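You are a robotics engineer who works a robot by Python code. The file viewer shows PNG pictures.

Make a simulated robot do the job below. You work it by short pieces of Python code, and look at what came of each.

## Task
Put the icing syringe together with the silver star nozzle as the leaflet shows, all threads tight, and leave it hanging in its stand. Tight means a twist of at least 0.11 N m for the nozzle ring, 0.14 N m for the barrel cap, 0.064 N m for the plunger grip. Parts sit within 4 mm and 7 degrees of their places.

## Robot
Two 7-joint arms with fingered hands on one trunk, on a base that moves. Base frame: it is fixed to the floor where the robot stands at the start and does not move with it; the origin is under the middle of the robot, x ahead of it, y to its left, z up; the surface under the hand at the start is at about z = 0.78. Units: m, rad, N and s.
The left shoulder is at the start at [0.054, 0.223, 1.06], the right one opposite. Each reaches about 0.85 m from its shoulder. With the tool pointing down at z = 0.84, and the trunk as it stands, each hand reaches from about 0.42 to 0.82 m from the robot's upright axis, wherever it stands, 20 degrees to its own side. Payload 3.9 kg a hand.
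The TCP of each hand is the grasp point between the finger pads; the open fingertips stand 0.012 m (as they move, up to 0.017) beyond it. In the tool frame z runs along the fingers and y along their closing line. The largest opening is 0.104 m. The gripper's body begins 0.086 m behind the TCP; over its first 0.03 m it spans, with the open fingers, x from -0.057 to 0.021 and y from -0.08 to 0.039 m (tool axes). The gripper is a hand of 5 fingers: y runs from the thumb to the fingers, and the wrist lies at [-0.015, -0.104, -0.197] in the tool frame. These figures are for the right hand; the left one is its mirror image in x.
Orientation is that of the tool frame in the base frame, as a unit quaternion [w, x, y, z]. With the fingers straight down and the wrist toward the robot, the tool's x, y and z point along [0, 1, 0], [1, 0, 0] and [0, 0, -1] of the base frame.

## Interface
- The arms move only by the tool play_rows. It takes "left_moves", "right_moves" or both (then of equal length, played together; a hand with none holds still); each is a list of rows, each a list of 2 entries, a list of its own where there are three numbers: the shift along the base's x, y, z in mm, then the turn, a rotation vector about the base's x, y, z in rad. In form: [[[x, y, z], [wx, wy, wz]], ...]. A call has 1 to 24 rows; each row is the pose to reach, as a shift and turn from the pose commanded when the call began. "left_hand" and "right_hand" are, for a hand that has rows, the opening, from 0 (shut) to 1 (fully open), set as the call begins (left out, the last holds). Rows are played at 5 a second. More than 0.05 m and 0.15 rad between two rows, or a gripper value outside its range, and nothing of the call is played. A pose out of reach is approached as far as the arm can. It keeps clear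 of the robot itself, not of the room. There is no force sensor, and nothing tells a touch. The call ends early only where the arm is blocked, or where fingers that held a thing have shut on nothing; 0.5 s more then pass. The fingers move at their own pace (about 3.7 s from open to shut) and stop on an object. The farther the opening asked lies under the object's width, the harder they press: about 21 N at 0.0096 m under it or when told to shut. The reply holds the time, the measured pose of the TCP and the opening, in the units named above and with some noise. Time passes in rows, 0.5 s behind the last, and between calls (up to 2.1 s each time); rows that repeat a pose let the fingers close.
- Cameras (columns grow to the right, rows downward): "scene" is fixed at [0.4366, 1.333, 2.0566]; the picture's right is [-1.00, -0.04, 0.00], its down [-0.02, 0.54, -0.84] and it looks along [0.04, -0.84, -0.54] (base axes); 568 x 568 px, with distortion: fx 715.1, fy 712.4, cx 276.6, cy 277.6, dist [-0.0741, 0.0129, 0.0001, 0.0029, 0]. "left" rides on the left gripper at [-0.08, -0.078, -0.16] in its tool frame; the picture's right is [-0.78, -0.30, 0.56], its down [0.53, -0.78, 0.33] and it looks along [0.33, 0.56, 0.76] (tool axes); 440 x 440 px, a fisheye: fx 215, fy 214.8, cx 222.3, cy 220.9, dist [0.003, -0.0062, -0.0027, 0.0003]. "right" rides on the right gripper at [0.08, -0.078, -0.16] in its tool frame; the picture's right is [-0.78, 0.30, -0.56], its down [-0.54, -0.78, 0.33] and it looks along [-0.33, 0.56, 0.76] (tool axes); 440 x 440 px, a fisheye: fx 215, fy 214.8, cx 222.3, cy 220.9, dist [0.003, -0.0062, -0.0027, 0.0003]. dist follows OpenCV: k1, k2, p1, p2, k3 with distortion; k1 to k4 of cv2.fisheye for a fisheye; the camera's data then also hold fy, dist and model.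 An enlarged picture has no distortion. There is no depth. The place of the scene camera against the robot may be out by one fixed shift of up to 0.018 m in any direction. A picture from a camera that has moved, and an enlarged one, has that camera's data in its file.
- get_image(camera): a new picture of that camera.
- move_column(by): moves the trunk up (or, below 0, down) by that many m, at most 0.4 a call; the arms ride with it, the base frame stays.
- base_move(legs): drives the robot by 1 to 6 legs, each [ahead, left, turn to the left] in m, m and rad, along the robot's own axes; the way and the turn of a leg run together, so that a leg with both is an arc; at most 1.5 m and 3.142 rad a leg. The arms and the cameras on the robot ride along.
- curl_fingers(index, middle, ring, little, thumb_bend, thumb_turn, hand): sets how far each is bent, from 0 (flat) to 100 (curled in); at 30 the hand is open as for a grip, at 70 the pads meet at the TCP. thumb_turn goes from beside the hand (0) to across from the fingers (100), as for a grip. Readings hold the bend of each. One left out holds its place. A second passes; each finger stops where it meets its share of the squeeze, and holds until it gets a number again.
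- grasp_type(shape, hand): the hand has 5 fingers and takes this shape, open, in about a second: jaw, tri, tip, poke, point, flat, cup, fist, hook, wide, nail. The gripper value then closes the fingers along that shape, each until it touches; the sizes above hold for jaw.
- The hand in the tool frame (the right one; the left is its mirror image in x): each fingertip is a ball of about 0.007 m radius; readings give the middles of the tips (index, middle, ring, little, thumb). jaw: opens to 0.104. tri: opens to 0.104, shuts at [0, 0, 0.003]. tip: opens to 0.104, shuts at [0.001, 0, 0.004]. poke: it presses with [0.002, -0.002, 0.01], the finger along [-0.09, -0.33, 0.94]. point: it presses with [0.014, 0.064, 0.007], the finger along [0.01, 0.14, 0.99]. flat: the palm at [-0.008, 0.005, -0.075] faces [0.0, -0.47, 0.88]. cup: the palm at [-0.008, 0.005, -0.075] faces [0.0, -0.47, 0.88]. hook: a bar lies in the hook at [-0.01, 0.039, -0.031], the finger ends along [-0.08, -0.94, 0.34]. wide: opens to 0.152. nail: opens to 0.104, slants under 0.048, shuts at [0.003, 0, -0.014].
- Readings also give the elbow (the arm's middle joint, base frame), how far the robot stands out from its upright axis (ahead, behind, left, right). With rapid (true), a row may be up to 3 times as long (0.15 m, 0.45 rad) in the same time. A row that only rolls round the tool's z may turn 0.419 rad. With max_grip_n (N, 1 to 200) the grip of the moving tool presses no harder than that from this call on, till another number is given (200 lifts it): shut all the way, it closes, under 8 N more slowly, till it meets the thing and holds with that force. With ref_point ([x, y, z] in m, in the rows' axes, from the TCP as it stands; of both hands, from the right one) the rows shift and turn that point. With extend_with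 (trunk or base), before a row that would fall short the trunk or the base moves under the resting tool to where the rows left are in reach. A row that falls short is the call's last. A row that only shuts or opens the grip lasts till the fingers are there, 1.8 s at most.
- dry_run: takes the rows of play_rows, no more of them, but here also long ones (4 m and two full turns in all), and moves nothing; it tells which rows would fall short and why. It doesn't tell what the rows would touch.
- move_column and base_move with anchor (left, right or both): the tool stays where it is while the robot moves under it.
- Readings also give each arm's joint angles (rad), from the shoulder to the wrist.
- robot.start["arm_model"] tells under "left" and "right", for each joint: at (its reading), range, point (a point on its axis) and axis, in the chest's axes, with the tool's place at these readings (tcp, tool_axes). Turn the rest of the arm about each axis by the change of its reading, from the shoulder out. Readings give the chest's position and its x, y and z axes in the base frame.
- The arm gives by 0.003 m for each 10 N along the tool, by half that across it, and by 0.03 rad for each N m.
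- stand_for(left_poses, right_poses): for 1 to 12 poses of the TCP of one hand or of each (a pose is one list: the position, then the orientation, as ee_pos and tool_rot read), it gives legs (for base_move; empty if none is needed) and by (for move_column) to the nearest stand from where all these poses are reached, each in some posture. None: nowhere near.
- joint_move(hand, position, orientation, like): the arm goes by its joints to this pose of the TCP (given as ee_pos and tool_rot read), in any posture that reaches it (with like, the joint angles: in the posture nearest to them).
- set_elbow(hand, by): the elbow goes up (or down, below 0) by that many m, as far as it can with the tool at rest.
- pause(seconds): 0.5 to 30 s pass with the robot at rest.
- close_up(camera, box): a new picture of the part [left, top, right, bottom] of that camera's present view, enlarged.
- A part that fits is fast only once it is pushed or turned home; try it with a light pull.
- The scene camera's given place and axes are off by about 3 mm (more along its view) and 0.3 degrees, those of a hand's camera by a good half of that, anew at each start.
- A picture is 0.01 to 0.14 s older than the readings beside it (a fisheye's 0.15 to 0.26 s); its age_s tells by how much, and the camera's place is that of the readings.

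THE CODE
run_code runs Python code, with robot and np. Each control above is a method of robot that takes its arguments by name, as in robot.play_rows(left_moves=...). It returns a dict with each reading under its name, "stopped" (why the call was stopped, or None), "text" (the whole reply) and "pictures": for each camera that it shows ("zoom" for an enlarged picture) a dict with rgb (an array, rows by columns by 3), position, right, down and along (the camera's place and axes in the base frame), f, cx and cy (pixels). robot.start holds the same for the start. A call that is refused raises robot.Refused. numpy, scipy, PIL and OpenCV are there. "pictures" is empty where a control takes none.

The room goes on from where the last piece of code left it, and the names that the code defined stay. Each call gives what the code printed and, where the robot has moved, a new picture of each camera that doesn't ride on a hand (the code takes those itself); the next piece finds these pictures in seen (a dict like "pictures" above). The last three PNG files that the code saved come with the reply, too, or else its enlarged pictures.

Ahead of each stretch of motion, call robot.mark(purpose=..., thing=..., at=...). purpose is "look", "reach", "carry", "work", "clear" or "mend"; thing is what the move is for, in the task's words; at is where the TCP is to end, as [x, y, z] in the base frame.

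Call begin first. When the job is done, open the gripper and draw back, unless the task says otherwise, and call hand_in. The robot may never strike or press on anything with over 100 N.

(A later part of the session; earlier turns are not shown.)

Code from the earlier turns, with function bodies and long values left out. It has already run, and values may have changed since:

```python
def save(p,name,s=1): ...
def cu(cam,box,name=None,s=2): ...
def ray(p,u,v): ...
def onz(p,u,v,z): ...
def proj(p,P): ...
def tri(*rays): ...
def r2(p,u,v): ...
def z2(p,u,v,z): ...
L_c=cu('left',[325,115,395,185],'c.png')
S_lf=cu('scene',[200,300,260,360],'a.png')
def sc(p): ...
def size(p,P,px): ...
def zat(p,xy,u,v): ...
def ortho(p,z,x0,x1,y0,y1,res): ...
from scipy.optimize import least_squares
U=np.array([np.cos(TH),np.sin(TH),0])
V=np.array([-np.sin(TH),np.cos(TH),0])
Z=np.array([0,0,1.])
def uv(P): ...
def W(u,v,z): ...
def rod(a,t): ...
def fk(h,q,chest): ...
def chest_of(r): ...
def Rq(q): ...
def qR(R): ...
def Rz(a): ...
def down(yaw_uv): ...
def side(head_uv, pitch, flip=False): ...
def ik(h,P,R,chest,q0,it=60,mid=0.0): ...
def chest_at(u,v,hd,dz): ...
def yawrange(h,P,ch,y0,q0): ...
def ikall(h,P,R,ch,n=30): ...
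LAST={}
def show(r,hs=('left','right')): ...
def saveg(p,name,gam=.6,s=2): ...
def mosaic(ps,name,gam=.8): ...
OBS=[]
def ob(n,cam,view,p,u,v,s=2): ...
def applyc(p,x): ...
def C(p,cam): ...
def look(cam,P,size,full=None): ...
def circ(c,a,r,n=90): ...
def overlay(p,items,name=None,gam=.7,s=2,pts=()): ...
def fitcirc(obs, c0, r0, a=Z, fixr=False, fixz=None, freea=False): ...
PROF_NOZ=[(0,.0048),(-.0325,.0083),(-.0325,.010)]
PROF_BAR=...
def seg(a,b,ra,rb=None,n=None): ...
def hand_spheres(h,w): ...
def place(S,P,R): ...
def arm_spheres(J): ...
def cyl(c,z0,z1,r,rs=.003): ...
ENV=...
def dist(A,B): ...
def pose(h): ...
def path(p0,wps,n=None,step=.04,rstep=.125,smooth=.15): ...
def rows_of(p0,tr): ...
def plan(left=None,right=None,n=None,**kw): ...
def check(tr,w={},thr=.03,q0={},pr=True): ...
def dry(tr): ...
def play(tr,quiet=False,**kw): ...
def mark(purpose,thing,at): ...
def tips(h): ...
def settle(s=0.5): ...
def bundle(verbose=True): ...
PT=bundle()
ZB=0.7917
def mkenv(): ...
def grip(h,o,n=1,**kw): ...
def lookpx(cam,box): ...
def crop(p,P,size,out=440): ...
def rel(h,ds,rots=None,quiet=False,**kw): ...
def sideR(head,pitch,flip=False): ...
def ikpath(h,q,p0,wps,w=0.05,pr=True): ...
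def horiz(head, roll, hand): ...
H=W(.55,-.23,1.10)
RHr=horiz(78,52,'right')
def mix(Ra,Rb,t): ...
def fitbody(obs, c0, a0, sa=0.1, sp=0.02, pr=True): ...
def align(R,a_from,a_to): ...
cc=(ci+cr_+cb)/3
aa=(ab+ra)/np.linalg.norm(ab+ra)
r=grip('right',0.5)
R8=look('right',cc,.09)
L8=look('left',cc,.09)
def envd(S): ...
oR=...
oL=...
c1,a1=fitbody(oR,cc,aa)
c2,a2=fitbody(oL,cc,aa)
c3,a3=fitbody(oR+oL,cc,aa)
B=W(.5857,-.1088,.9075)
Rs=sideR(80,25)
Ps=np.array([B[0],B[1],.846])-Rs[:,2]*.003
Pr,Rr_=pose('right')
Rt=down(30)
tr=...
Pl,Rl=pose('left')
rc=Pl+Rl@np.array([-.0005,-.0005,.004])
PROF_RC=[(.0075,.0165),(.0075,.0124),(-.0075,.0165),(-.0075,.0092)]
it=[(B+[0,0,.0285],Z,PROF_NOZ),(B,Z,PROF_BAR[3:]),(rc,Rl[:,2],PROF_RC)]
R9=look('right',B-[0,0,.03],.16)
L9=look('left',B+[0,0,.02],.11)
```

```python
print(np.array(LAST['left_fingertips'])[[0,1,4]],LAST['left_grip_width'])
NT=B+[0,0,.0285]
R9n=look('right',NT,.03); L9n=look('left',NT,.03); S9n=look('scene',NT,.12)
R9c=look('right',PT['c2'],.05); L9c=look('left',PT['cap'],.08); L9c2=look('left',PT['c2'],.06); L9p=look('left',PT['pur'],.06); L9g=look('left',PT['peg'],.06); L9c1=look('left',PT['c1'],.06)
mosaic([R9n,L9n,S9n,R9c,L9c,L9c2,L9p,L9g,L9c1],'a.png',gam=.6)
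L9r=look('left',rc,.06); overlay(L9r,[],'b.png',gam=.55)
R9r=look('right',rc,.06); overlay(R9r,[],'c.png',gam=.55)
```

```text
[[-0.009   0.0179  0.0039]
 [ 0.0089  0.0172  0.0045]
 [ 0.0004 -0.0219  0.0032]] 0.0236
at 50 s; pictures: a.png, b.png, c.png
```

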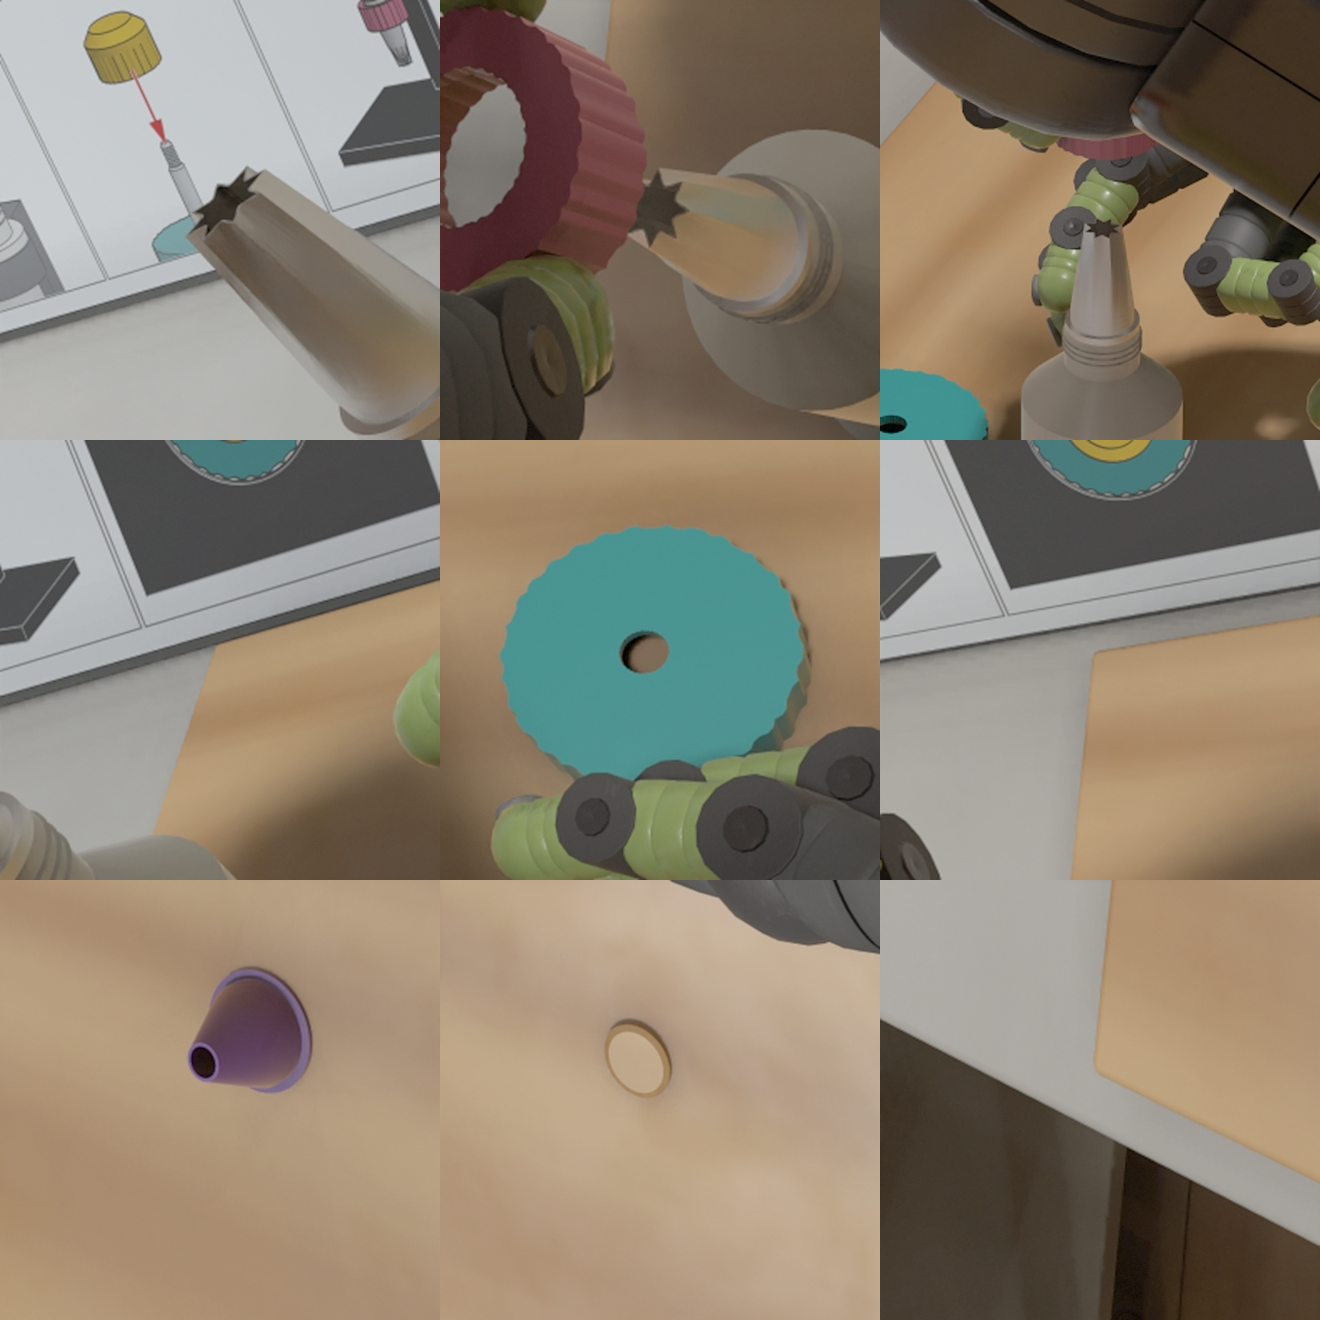

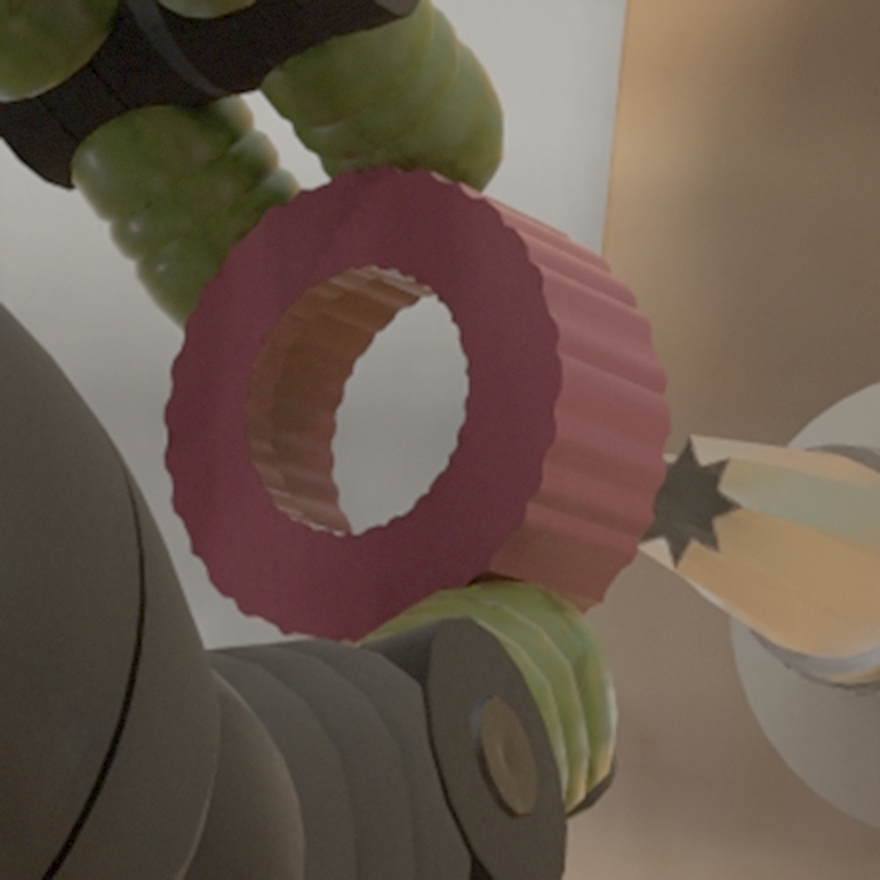

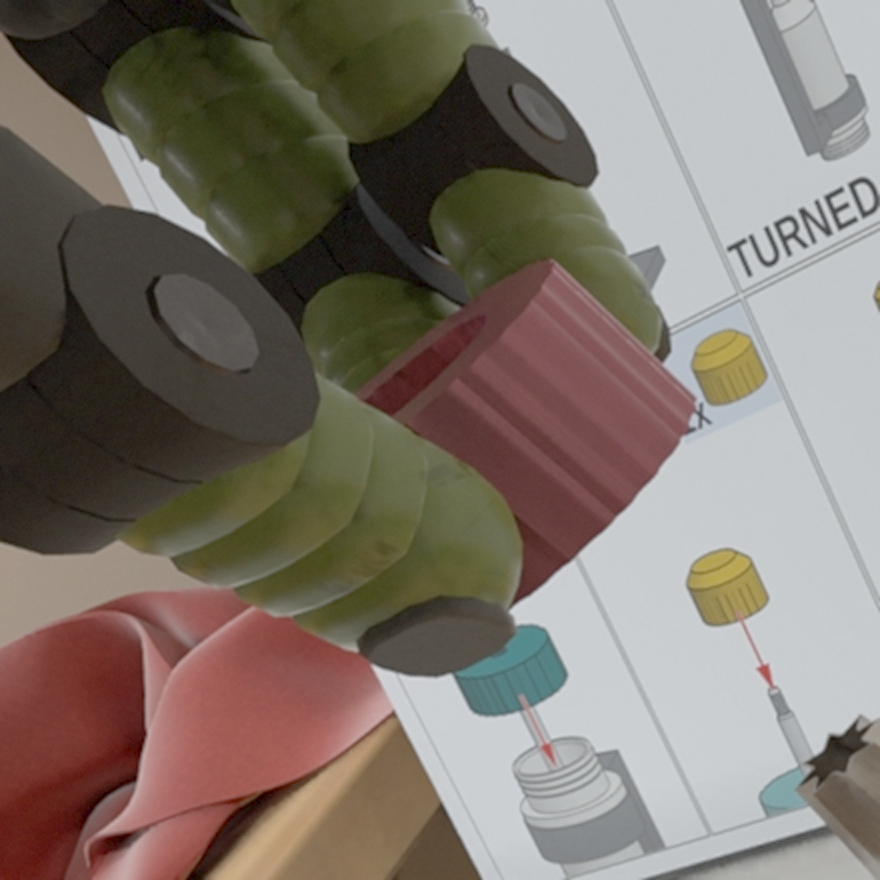

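```python
ob('ntip','right','R9',R9n['raw'],226,202,1);ob('ntip','left','L9',L9n['raw'],216,208,1);ob('ntip','scene','S',S9n['raw'],222.5,229,1)
ob('c2','right','R9',R9c['raw'],216,206,1);ob('lfA','right','R9',R9c['raw'],146,156,1);ob('lfA','left','L9',L9c2['raw'],130.5,149.5,1);ob('c2','left','L9',L9c2['raw'],214,213,1)
ob('lfA','scene','S',S_lf,145,646);ob('lfA','left','L0',L_c,53,499)
ob('cap','left','L9',L9c['raw'],204,212,1);ob('pur','left','L9',L9p['raw'],203,182,1);ob('peg','left','L9',L9g['raw'],196,180,1);ob('c1','left','L9',L9c1['raw'],215,190,1)
PT=bundle()
def recal(p,cam): q=C(p['raw'],cam); q['raw']=p['raw']; return q
L9r=recal(L9r,'left'); R9r=recal(R9r,'right')
oL=[(L9r,-.0075,.0165,[(390,167),(300,192),(230,255),(185,335),(165,430),(185,535),(235,605),(320,640),(500,555),(545,470),(562,375),(542,270),(490,200)]),(L9r,.0075,.0165,[(670,420),(652,325),(660,500),(635,560)])]
oR=[(R9r,-.0075,.0165,[(553,261),(500,340),(440,392),(470,305),(400,358)]),(R9r,.0075,.0165,[(697,405),(660,475),(600,535),(540,585)])]
Pl,Rl=pose('left')
for o in (oL,oL+oR):
    c_,a_=fitbody(o,rc,Rl[:,2]); print((c_-Pl)@Rl,a_@Rl)
```

```text
left [ 0.1 -1.4 -0.1 -8.9  3.9 13.9] [0.5 0.5 0.7 1.2 1.3 1.1]
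right [ -2.8  -3.9  -2.2 -14.1   2.6  -0.1] [0.5 0.5 0.8 1.  1.1 1.2]
scene [ 44.6  58.9  19.7  23.9 -23.5  29.9] [2.9 2.8 3.7 1.4 1.4 1.1]
cost 1403.4019796787388 65
L0 [ 0.1  0.6  0.5  7.4 -0.7  5.5]
L2 [ -3.3   9.9  -1.5  11.9   0.5 -17.7]
L3 [ 0.8  0.7 -0.2 -2.4  2.8 -0.4]
L9 [ -0.9  -1.6  -0.3 -10.1  -0.7   2.7]
R0 [-0.6  0.8  0.5  1.8 -2.1  1.6]
R1 [-1.3  3.7 -1.3  7.4 -2.9 -6.5]
R2 [-1.5  1.  -2.8  1.5 -0.1 -2.3]
R3 [ 0.1  0.9 -0.6 -0.5  0.1 -3. ]
R5 [-0.2  0.1 -0.  -0.3 -0.7  0.1]
R9 [ 0.6 -2.   0.2 -7.5  4.2  2.6]
blue [ 0.4605 -0.2162  0.8218] [0.5 0.4 1.1]
c1 [ 0.3913 -0.0149  0.7922] [0.6 0.6 1. ]
c2 [ 0.7492 -0.0225  0.7957] [0.9 0.5 0.9]
c3 [ 0.748  -0.5767  0.7947] [0.7 0.9 1. ]
c4 [ 0.3899 -0.5749  0.7916] [0.6 0.8 1. ]
cap [ 0.6731 -0.1618  0.8095] [0.6 0.4 0.9]
grip [ 0.4487 -0.4063  0.8119] [0.5 0.5 2.3]
lfA [0.7685 0.0007 0.8039] [0.8 0.5 0.9]
noz [ 0.6702 -0.3865  0.8281] [0.6 0.5 1. ]
ntip [ 0.587  -0.1117  0.9421] [0.5 0.4 0.7]
peg [ 0.4609 -0.1563  0.7932] [0.5 0.4 0.9]
post [ 0.6287 -0.4265  0.9588] [0.9 0.6 1.6]
pur [ 0.461  -0.0951  0.8213] [0.5 0.4 0.9]
ring [ 0.6891 -0.5286  0.8122] [0.6 0.7 1.1]
rod [ 0.4388 -0.5513  0.9093] [0.5 0.6 1. ]
tip [ 0.5794 -0.1086  0.907 ] [0.5 0.4 0.8]
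[('tip', 'R0', array([-1.3,  3.6])), ('cap', 'R0', array([ 5.4, -2.5])), ('pur', 'R0', array([-2.2,  0.9])), ('rod', 'R0', array([-4.7, -3.5])), ('c1', 'R0', array([-5.6, -1.8])), ('c2', 'R0', array([ 5.8, -2.7])), ('c4', 'R0', array([ 0. , -3.6])), ('tip', 'L0', array([0.9, 6.3])), ('cap', 'L0', array([-0.9, -3.6])), ('pur', 'L0', array([-3.5,  0.8])), ('peg', 'L0', array([-2.3, -0.4])), ('c1', 'L0', array([-1.1,  2.3])), ('c2', 'L0', array([ 1.5, -3.9])), ('c3', 'R2', array([ 2.2, -1.6])), ('grip', 'R2', array([-0.3,  2.8])), ('noz', 'L2', array([ 0.5, -2. ])), ('c3', 'L2', array([1.8, 0.2])), ('post', 'L2', array([-6.4, -2.9])), ('tip', 'L2', array([3.3, 3.4])), ('pur', 'L2', array([-2.5, -0.8])), ('grip', 'L2', array([-1.7, -1.2])), ('tip', 'S', array([-12.1,  -7.3])), ('cap', 'S', array([-4.8,  1.3])), ('pur', 'S', array([-4.2, -0.1])), ('c1', 'S', array([-1.1, -8.4])), ('c2', 'S', array([-3.5,  2.1])), ('c3', 'S', array([3.3, 9.1])), ('c4', 'S', array([ 11.1, -12.3])), ('rod', 'S', array([-2. , -1.3])), ('c3', 'R3', array([ 2.3, -3.4])), ('c4', 'R3', array([-3.1, -4.3])), ('post', 'R3', array([-1.6,  3.3])), ('ntip', 'R9', array([ 0. , -3.1])), ('ntip', 'L9', array([-2.1, -6.2])), ('ntip', 'S', array([13.9,  7.4])), ('c2', 'R9', array([2.5, 7.3])), ('lfA', 'R9', array([0.3, 3. ])), ('lfA', 'S', array([-2.1, -1.2])), ('lfA', 'L0', array([ 3.4, -2.6])), ('cap', 'L9', array([0.6, 4.8])), ('pur', 'L9', array([2.4, 2.3]))]
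c [ 0.5874 -0.109   0.9767] a [-0.028 -0.025 -0.999] rms px 0.7 mean -0.0
[-0.0013  0.0009  0.0032] [-0.0088 -0.0416  0.9991]
c [ 0.5862 -0.1128  0.9829] a [-0.063 -0.042 -0.997] rms px 8.0 mean -4.2
[-0.004  -0.0021 -0.003 ] [-0.0061 -0.0795  0.9968]
at 50 s; pictures: none, as the robot has not moved
```

```python
OBS[:]=[o for o in OBS if not(o[0]=='ntip' and o[1]=='scene')]
ob('ntip','scene','S',S9n['raw'],222.5,229,440/568)
PT=bundle()
L9r=recal(L9r,'left'); R9r=recal(R9r,'right')
oL=[(L9r,)+o[1:] for o in oL]; oR=[(R9r,)+o[1:] for o in oR]
for o in (oL,oL+oR):
    c_,a_=fitbody(o,rc,Rl[:,2]); print((c_-Pl)@Rl,a_@Rl)
```

```text
left [-1.5  0.5 -0.9 -1.   1.3  1.3] [0.5 0.5 0.7 1.2 1.3 1.1]
right [ 1.5  0.9 -0.3 -0.7  1.8  1. ] [0.5 0.5 0.8 1.  1.1 1.2]
scene [-15.2  -1.3 -13.2  -3.1   0.5   0.7] [3.  2.9 3.8 1.4 1.4 1.1]
cost 30.17501587030171 65
L0 [ 0.1 -0.1  0.2  0.2 -0.2 -0.1]
L2 [-2.1  0.1  1.5 -1.3  1.   1.9]
L3 [-0.3 -0.2  0.1  0.7 -1.1  0.2]
L9 [ 0.2  0.4 -0.3 -1.1  1.7  0.1]
R0 [ 0.1 -0.2 -0.2  1.1  0.2  0.2]
R1 [ 0.6 -0.9  0.3 -1.7  1.4  1.5]
R2 [-1.3 -0.5 -1.3 -1.  -1.1  1.9]
R3 [-0.   0.1  0.2 -0.7  0.6  0.1]
R5 [ 0.1 -0.3  0.1  1.1  0.3  0.1]
R9 [-0.1  0.5 -0.  -1.3 -0.5 -0.6]
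blue [ 0.4659 -0.2185  0.8251] [0.5 0.4 1.1]
c1 [ 0.3968 -0.0183  0.7919] [0.6 0.6 1. ]
c2 [ 0.757  -0.0188  0.792 ] [0.9 0.5 0.9]
c3 [ 0.7546 -0.5797  0.7913] [0.7 0.9 1. ]
c4 [ 0.3951 -0.5788  0.7916] [0.6 0.8 1. ]
cap [ 0.6788 -0.1616  0.8082] [0.6 0.4 0.9]
grip [ 0.4534 -0.4087  0.8069] [0.5 0.5 2.4]
lfA [0.7772 0.0056 0.7992] [0.9 0.5 0.9]
noz [ 0.6769 -0.3885  0.8247] [0.6 0.5 1. ]
ntip [ 0.5875 -0.109   0.9355] [0.5 0.4 0.7]
peg [ 0.4663 -0.1582  0.7964] [0.5 0.4 0.9]
post [ 0.6326 -0.43    0.9583] [0.9 0.6 1.6]
pur [ 0.4663 -0.0979  0.8253] [0.5 0.4 0.8]
ring [ 0.6963 -0.5322  0.8076] [0.6 0.7 1.1]
rod [ 0.4439 -0.5523  0.9179] [0.5 0.6 1. ]
tip [ 0.5874 -0.1091  0.9078] [0.6 0.4 0.8]
[('c1', 'R0', array([-2. ,  0.4]))]
c [ 0.5868 -0.1079  0.9779] a [-0.015 -0.026 -1.   ] rms px 0.7 mean -0.0
[-0.      0.0009  0.002 ] [-0.0161 -0.03    0.9994]
c [ 0.587  -0.1078  0.9776] a [-0.004 -0.018 -1.   ] rms px 3.1 mean 0.7
[-0.      0.0011  0.0023] [-0.0144 -0.017   0.9998]
at 50 s; pictures: none, as the robot has not moved
```

```python
B=PT['tip'].copy(); STAND=W(.5762,-.4303,.957); mkenv(); ENV['nozzle']=cyl(B,.905,.937,.007)
ring_in_L=(np.array([0,.001,.0022]),np.array([-.015,-.02,.9997]))
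Ps=np.array([B[0],B[1],.8475])-Rs[:,2]*.003+Rs[:,1]*.0003
tr=plan(right=[(Ps-Rs[:,2]*.025,Rs,.02),(Ps,Rs,.012)]); check(tr)
mark('reach','barrel',Ps)
play(tr); settle(); Pr,Rr_=pose('right'); print((np.array([B[0],B[1],Pr[2]-.0013])-Pr)@Rr_, np.array(LAST['right_fingertips'])[[0,1,4]])
it=[(PT['ntip'],Z,PROF_NOZ),(B,Z,PROF_BAR[3:])]
R10=look('right',B-[0,0,.04],.14); overlay(R10,it,'a.png',pts=tips('right'))
```

```text
rows 5 ikerr 0.0000 {('right', 'barrel'): (0.0119, 4), ('right', 'table'): (0.0269, 4)} {'right': [1.91, 0.31, -2.28, 1.9, 2.7, 0.6, 0.43]}
t 52.2 stopped None
right uv [ 0.5879 -0.1133  0.8505] z [ 0.156  0.892 -0.424] y [ 0.985 -0.173 -0.002] w 0.0743 q [1.866, 0.356, -2.208, 1.906, 2.763, 0.571, 0.309] elb [ 0.359 -0.51   1.091] bend [41.0, 41.0, 95.0, 96.0, 42.0, 99.0]
 err mm [ 0.7 -1.5  1.7] mrad [-1.  2.  1.]
[ 0.0008 -0.0014  0.0047] [[ 0.0094  0.0439  0.0038]
 [-0.0089  0.0445  0.0038]
 [-0.0005 -0.0462  0.003 ]]
at 53 s; pictures: scene, a.png
```

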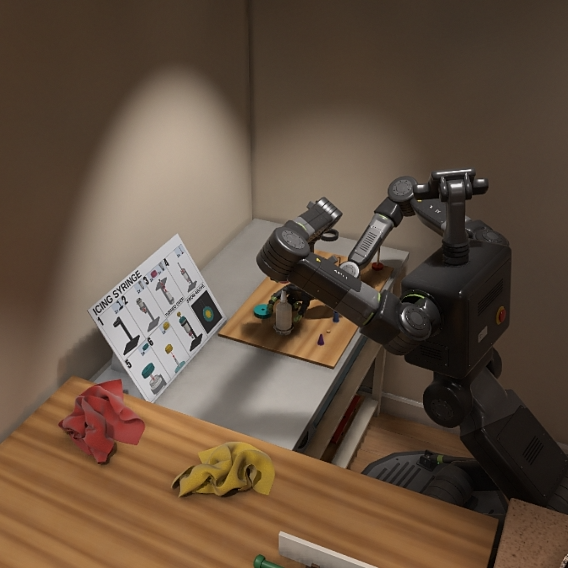

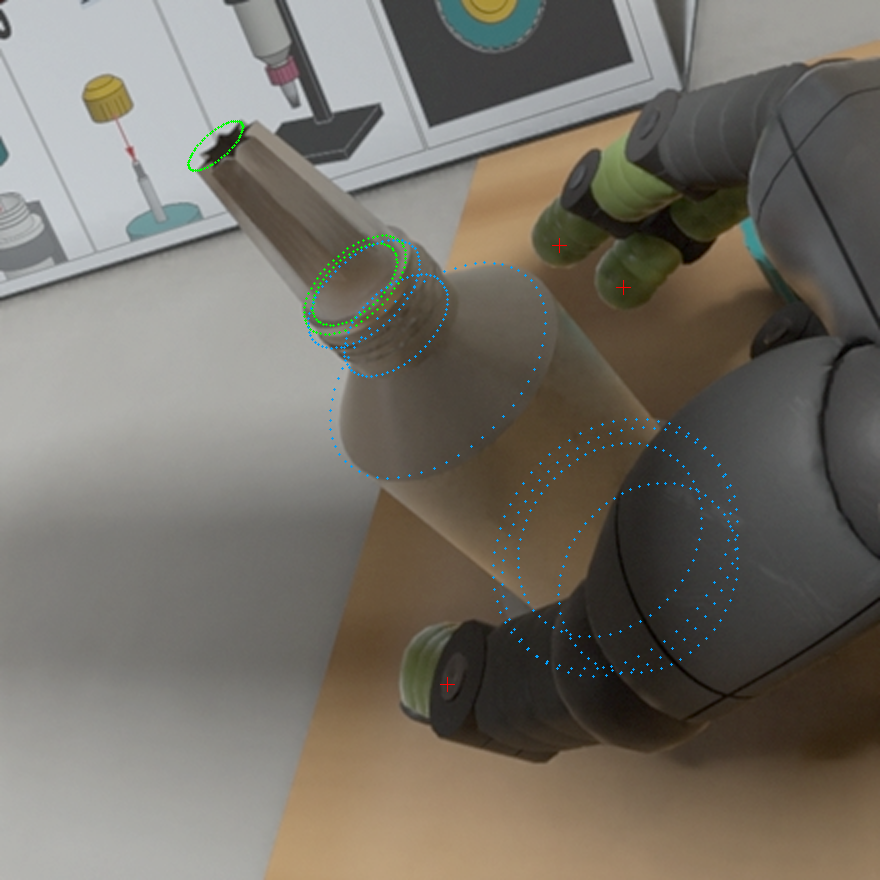

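```python
rel('right',[(0,.8,-.4)]*9,right_hand=0,max_grip_n=16); settle(); print(np.array(LAST['right_fingertips'])[[0,1,4]],LAST['right_grip_width'],LAST['left_grip_width'])
Pl,Rl=pose('left'); rc=Pl+Rl@ring_in_L[0]; it=[(PT['ntip'],Z,PROF_NOZ),(B,Z,PROF_BAR[3:]),(rc,Rl@ring_in_L[1],PROF_RC)]
R10=look('right',B-[0,0,.01],.1); overlay(R10,it,'a.png',pts=tips('right'),gam=.6)
L10=look('left',B+[0,0,.02],.11); overlay(L10,it,'b.png',gam=.6)
S10=look('scene',B-[0,0,.035],.17); overlay(S10,it,'c.png')
```

```text
t 56.0 stopped None
right uv [ 0.5877 -0.1125  0.8499] z [ 0.156  0.892 -0.424] y [ 0.985 -0.173 -0.002] w 0.0367 q [1.864, 0.353, -2.208, 1.904, 2.763, 0.572, 0.307] elb [ 0.359 -0.509  1.092] bend [56.0, 56.0, 100.0, 100.0, 55.0, 100.0]
[[ 0.0095  0.0249  0.0044]
 [-0.0088  0.0248  0.0041]
 [ 0.0007 -0.0297  0.0027]] 0.0367 0.0236
at 57 s; pictures: scene, a.png, b.png, c.png
```

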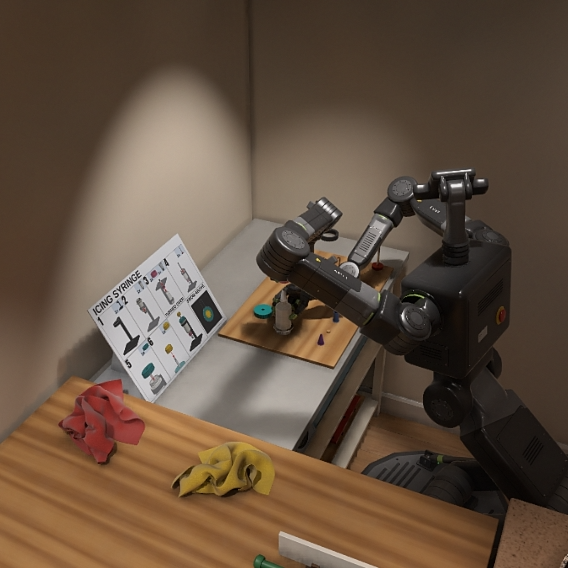

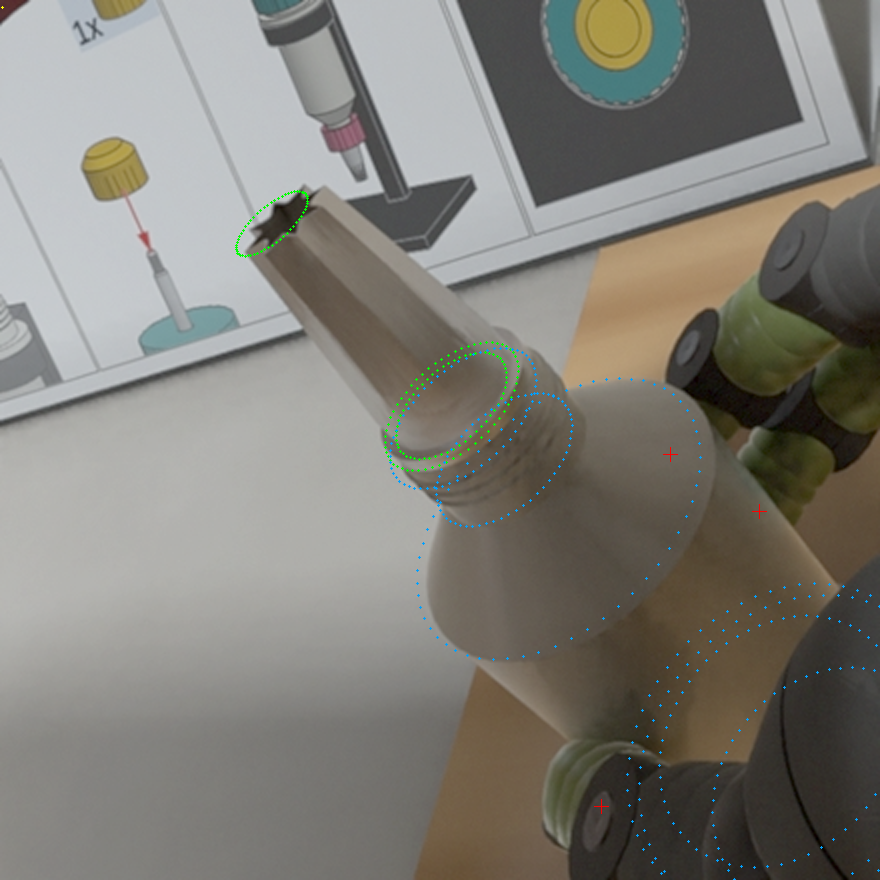

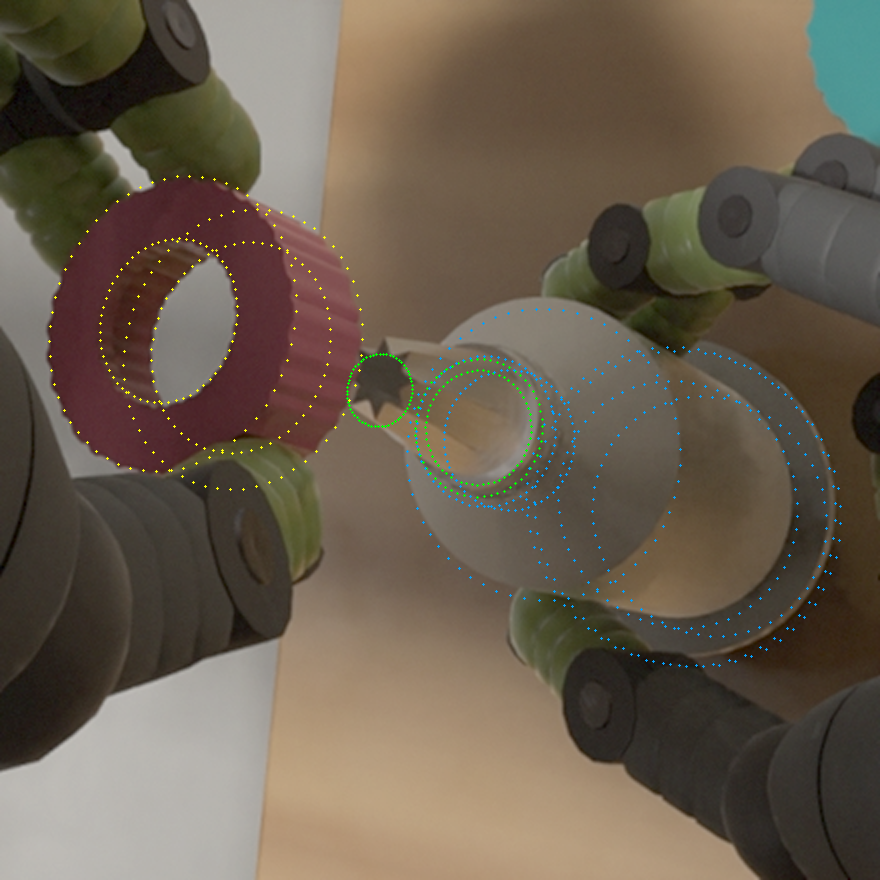

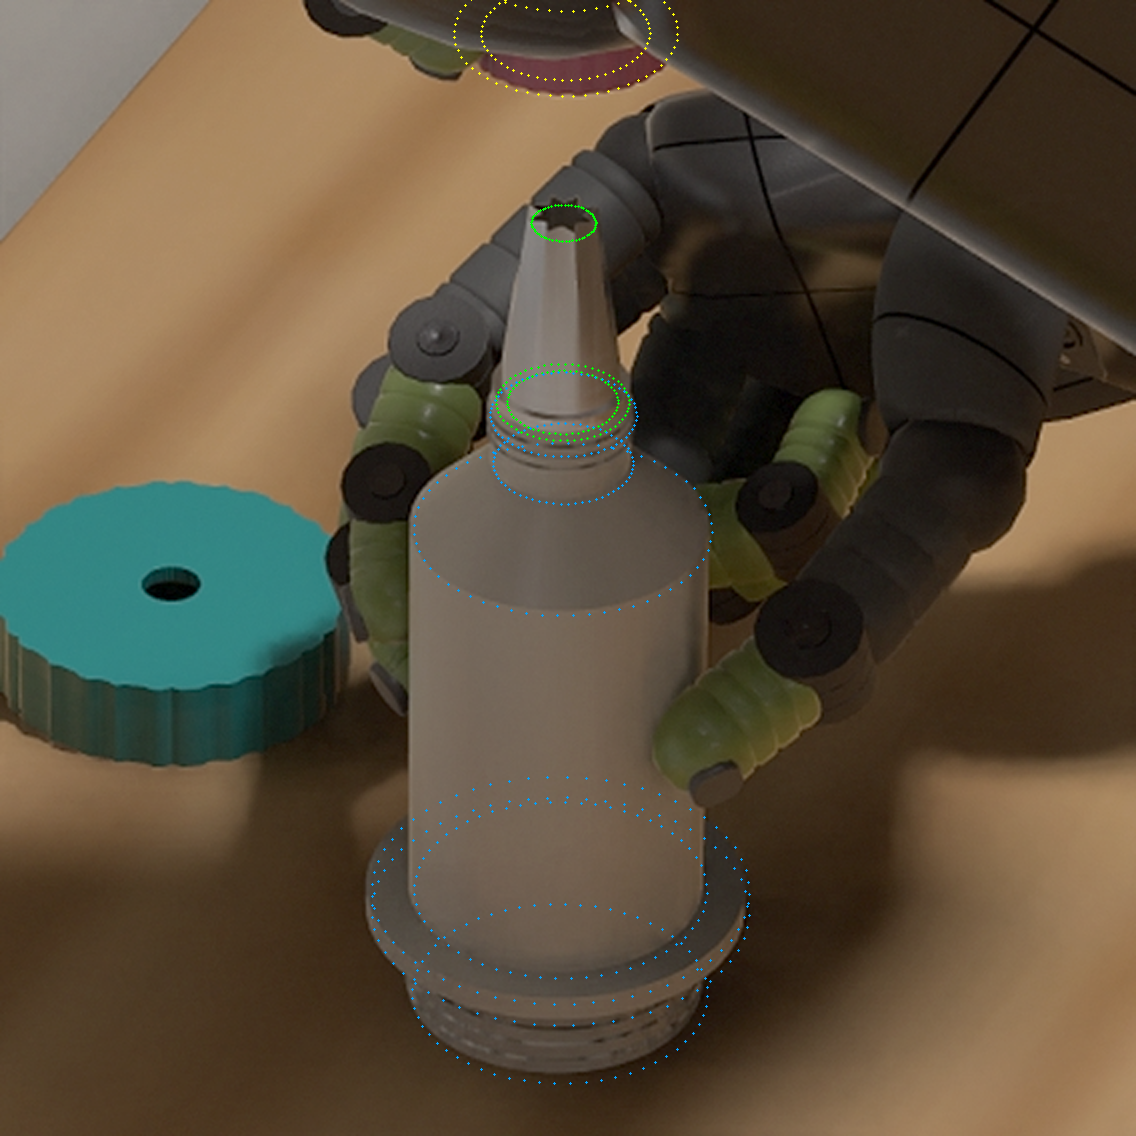

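```python
nt,e=tri(r2(R10,283,220),r2(L10,382,381),r2(S10,563,218)); print(uv(nt),e)
B2=np.array([nt[0],nt[1],B[2]])
Rt=align(Rl,Rl@ring_in_L[1],-Z)
def Pring(z,R): return np.array([B2[0],B2[1],z])-R@ring_in_L[0]
tr=plan(left=[(Pring(.955,Rt),Rt,.015),(Pring(.917,Rt),Rt,.009)]); check(tr)
mark('carry','nozzle ring',Pring(.903,Rt))
play(tr); settle()
def viewring():
    global Pl,Rl,rc,R11,L11,S11
    Pl,Rl=pose('left'); rc=Pl+Rl@ring_in_L[0]; it=[(nt,Z,PROF_NOZ[:1]),(B2,Z,PROF_BAR[3:6]),(rc,Rl@ring_in_L[1],PROF_RC)]; print('ring',uv(rc),LAST['left_grip_width'])
    R11=look('right',B2+[0,0,.003],.055); overlay(R11,it,'a.png',gam=.6)
    L11=look('left',B2+[0,0,.003],.06); overlay(L11,it,'b.png',gam=.6)
    S11=crop(look('scene',B2,.17),B2,.08); overlay(S11,it,'c.png')
viewring()
```

```text
[ 0.5882 -0.1098  0.9354] [np.float64(0.0004846464603477391), np.float64(0.0005989418467454911), np.float64(0.00041176386508695297)]
rows 7 ikerr 0.0000 {('left', 'barrel'): (0.0046, 6), ('left', 'nozzle'): (0.0036, 4)} {'left': [2.25, 0.39, -1.99, 1.94, 1.43, -1.64, 2.22]}
t 58.3 stopped None
left uv [ 0.5879 -0.1119  0.9207] z [ 0.009  0.025 -1.   ] y [0.868 0.497 0.02 ] w 0.0227 q [2.217, 0.407, -1.953, 1.939, 1.408, -1.67, 2.206] elb [0.482 0.133 1.201] bend [61.0, 62.0, 100.0, 100.0, 59.0, 100.0]
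 err mm [ 0.6 -1.6  1.5] mrad [ 2.  1. -3.]
ring [ 0.5889 -0.1113  0.9187] 0.0227
at 59 s; pictures: scene, a.png, b.png, c.png
```

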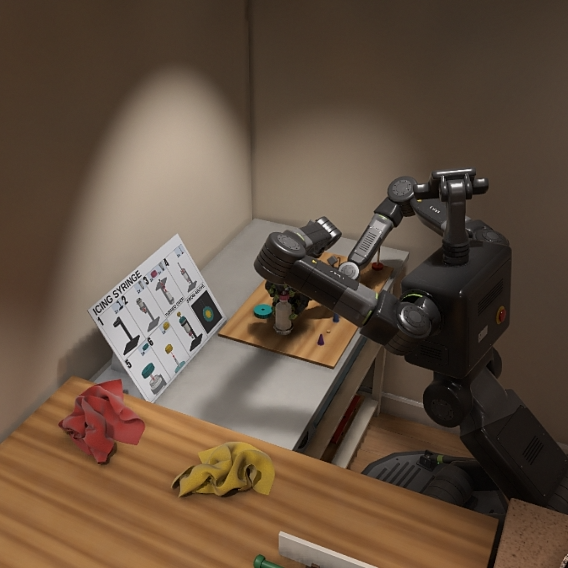

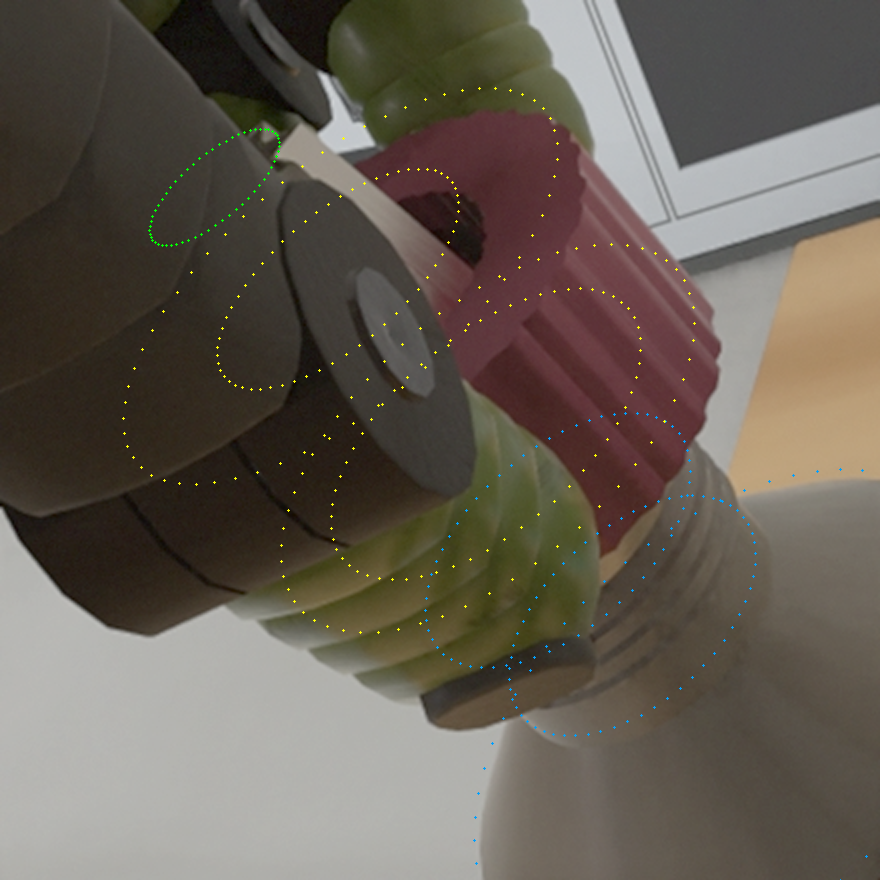

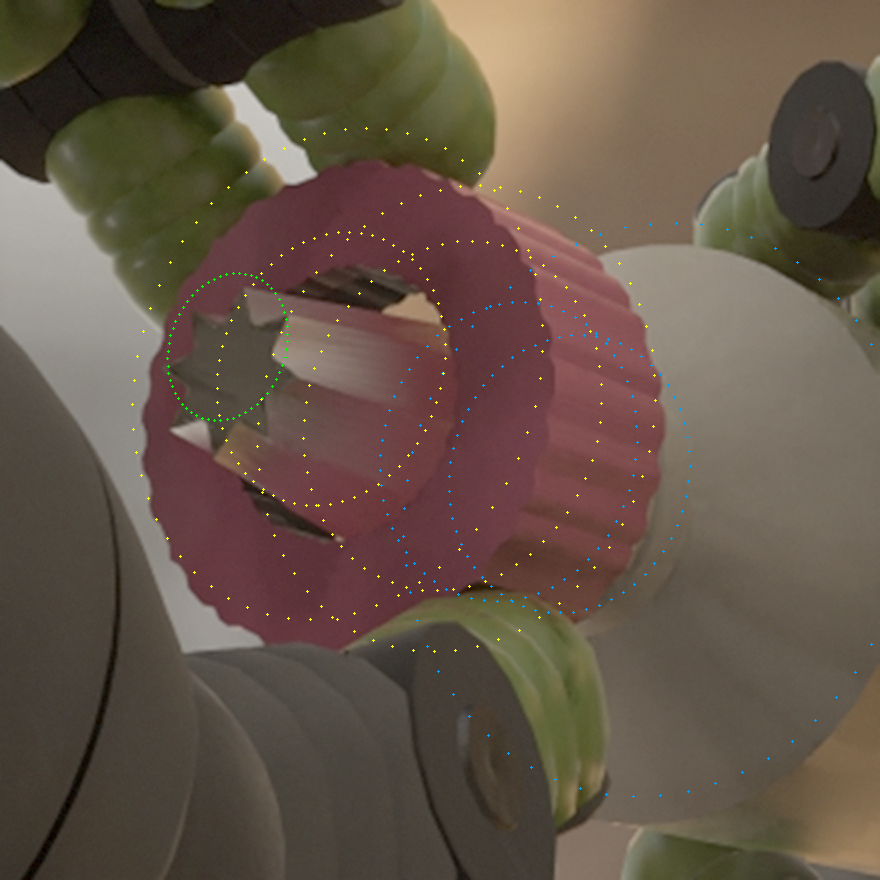

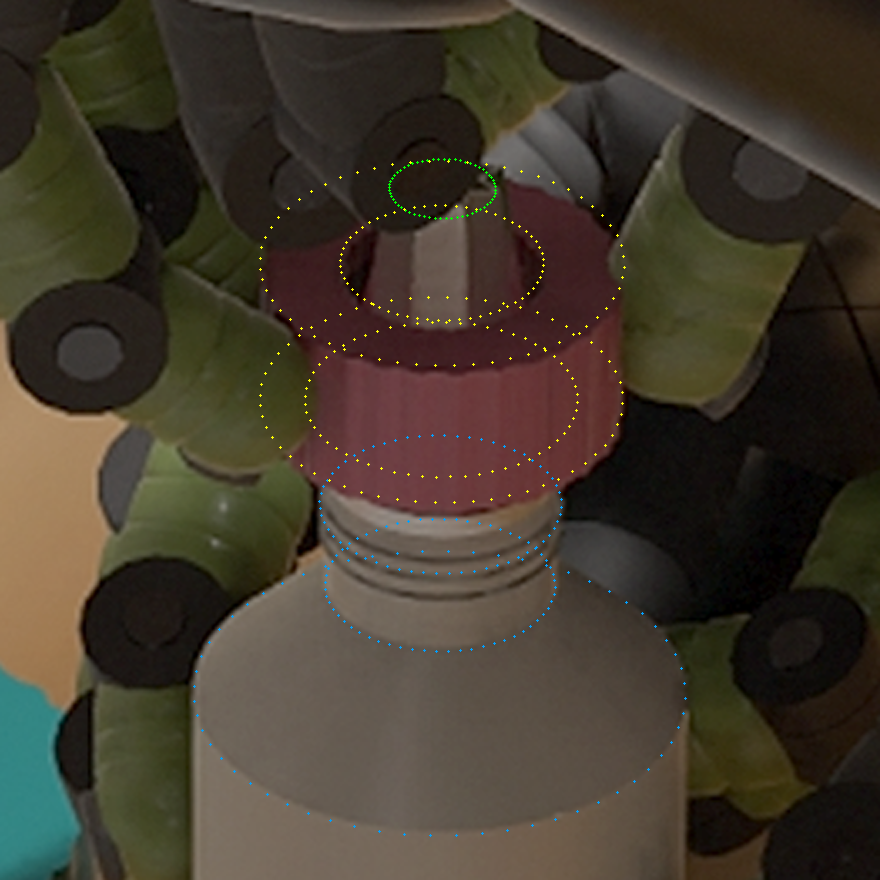

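```python
def anchor(p,obs,c,a=Z,pts=()):
    # shift the picture's centre so that a known body fits; obs: (h,r,[(u,v)])
    def res(x):
        r=[]
        for h,rad,L in obs:
            Q=(proj(p,circ(np.array(c)+h*np.array(a),a,rad,720))+.5)*2-.5+x; cc=Q.mean(0)
            for u,v in L:
                i=np.hypot(Q[:,0]-u,Q[:,1]-v).argmin(); t=Q[(i+1)%720]-Q[i-1]; n=np.array([t[1],-t[0]])/np.linalg.norm(t)
                r.append((np.array([u,v])-Q[i])@n*np.sign(n@(Q[i]-cc)))
        for P,(u,v) in pts: r+=list(np.array([u,v])-((proj(p,P)[0]+.5)*2-.5+x))
        return np.r_[r,x*.02]
    s=least_squares(res,np.zeros(2),diff_step=None); q=dict(p); q['cx']=p['cx']+s.x[0]/2; q['cy']=p['cy']+s.x[1]/2; print('shift',s.x.round(1),'max',np.abs(s.fun).max().round(1)); return q
La=anchor(L11,[(-.0283,.0225,[(610,254),(680,244),(780,275),(860,355),(670,823),(770,790),(860,690)])],B2,pts=[(nt,(231,370))])
Ra=anchor(R11,[(-.0283,.0225,[(480,850),(490,770),(860,479)]),(-.016,.0105,[(771,570),(740,650),(660,725),(580,748)])],B2)
Sa=anchor(S11,[(-.0283,.0225,[(193,690),(688,690),(440,833),(300,806),(590,800)])],B2)
o=[(La,-.0075,.0165,[(380,160),(300,182),(215,245),(165,330),(142,440),(160,535),(215,608),(265,640),(490,560),(535,470),(555,375),(535,270),(480,195)]),(La,.0075,.0165,[(665,420),(645,320),(650,510),(625,570)]),
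   (Ra,-.0075,.0165,[(510,111),(570,135),(585,190),(560,265),(520,322),(470,375),(400,142)]),(Ra,.0075,.0165,[(721,350),(705,425),(660,495),(610,548)]),
   (Sa,-.0075,.0165,[(261,272),(623,272),(440,373),(350,360),(540,358)]),(Sa,.0075,.0165,[(440,515),(350,502),(540,498),(615,440)])]
c_,a_=fitbody(o,rc,-Z); print(uv(c_-B2)*1e3)
```

```text
shift [ 1.4 24.8] max 5.2
shift [ 9. 12.] max 8.5
shift [ 0.9 -6.7] max 2.4
c [ 0.5889 -0.1112  0.9171] a [ 0.005  0.005 -1.   ] rms px 3.2 mean 1.2
[ 0.6924 -1.4238  9.353 ]
at 59 s; pictures: none, as the robot has not moved
```

```python
rel('left',[(-.7,1.4,-1.5),(-.7,1.4,-4.5),(-.7,1.4,-7.5),(-.7,1.4,-10),(-.7,1.4,-12)]); settle(); viewring(); print(np.array(LAST['left_fingertips'])[[0,1,4]])
```

```text
t 60.3 stopped None
left uv [ 0.5864 -0.1102  0.9078] z [ 0.01   0.024 -1.   ] y [0.868 0.497 0.021] w 0.0226 q [2.196, 0.408, -1.963, 1.957, 1.384, -1.662, 2.232] elb [0.487 0.135 1.193] bend [61.0, 62.0, 100.0, 100.0, 59.0, 100.0]
ring [ 0.5872 -0.1097  0.9056] 0.0226
[[-0.0089  0.0179  0.004 ]
 [ 0.0089  0.0172  0.0045]
 [ 0.0008 -0.0217  0.0035]]
at 61 s; pictures: scene, a.png, b.png, c.png
```

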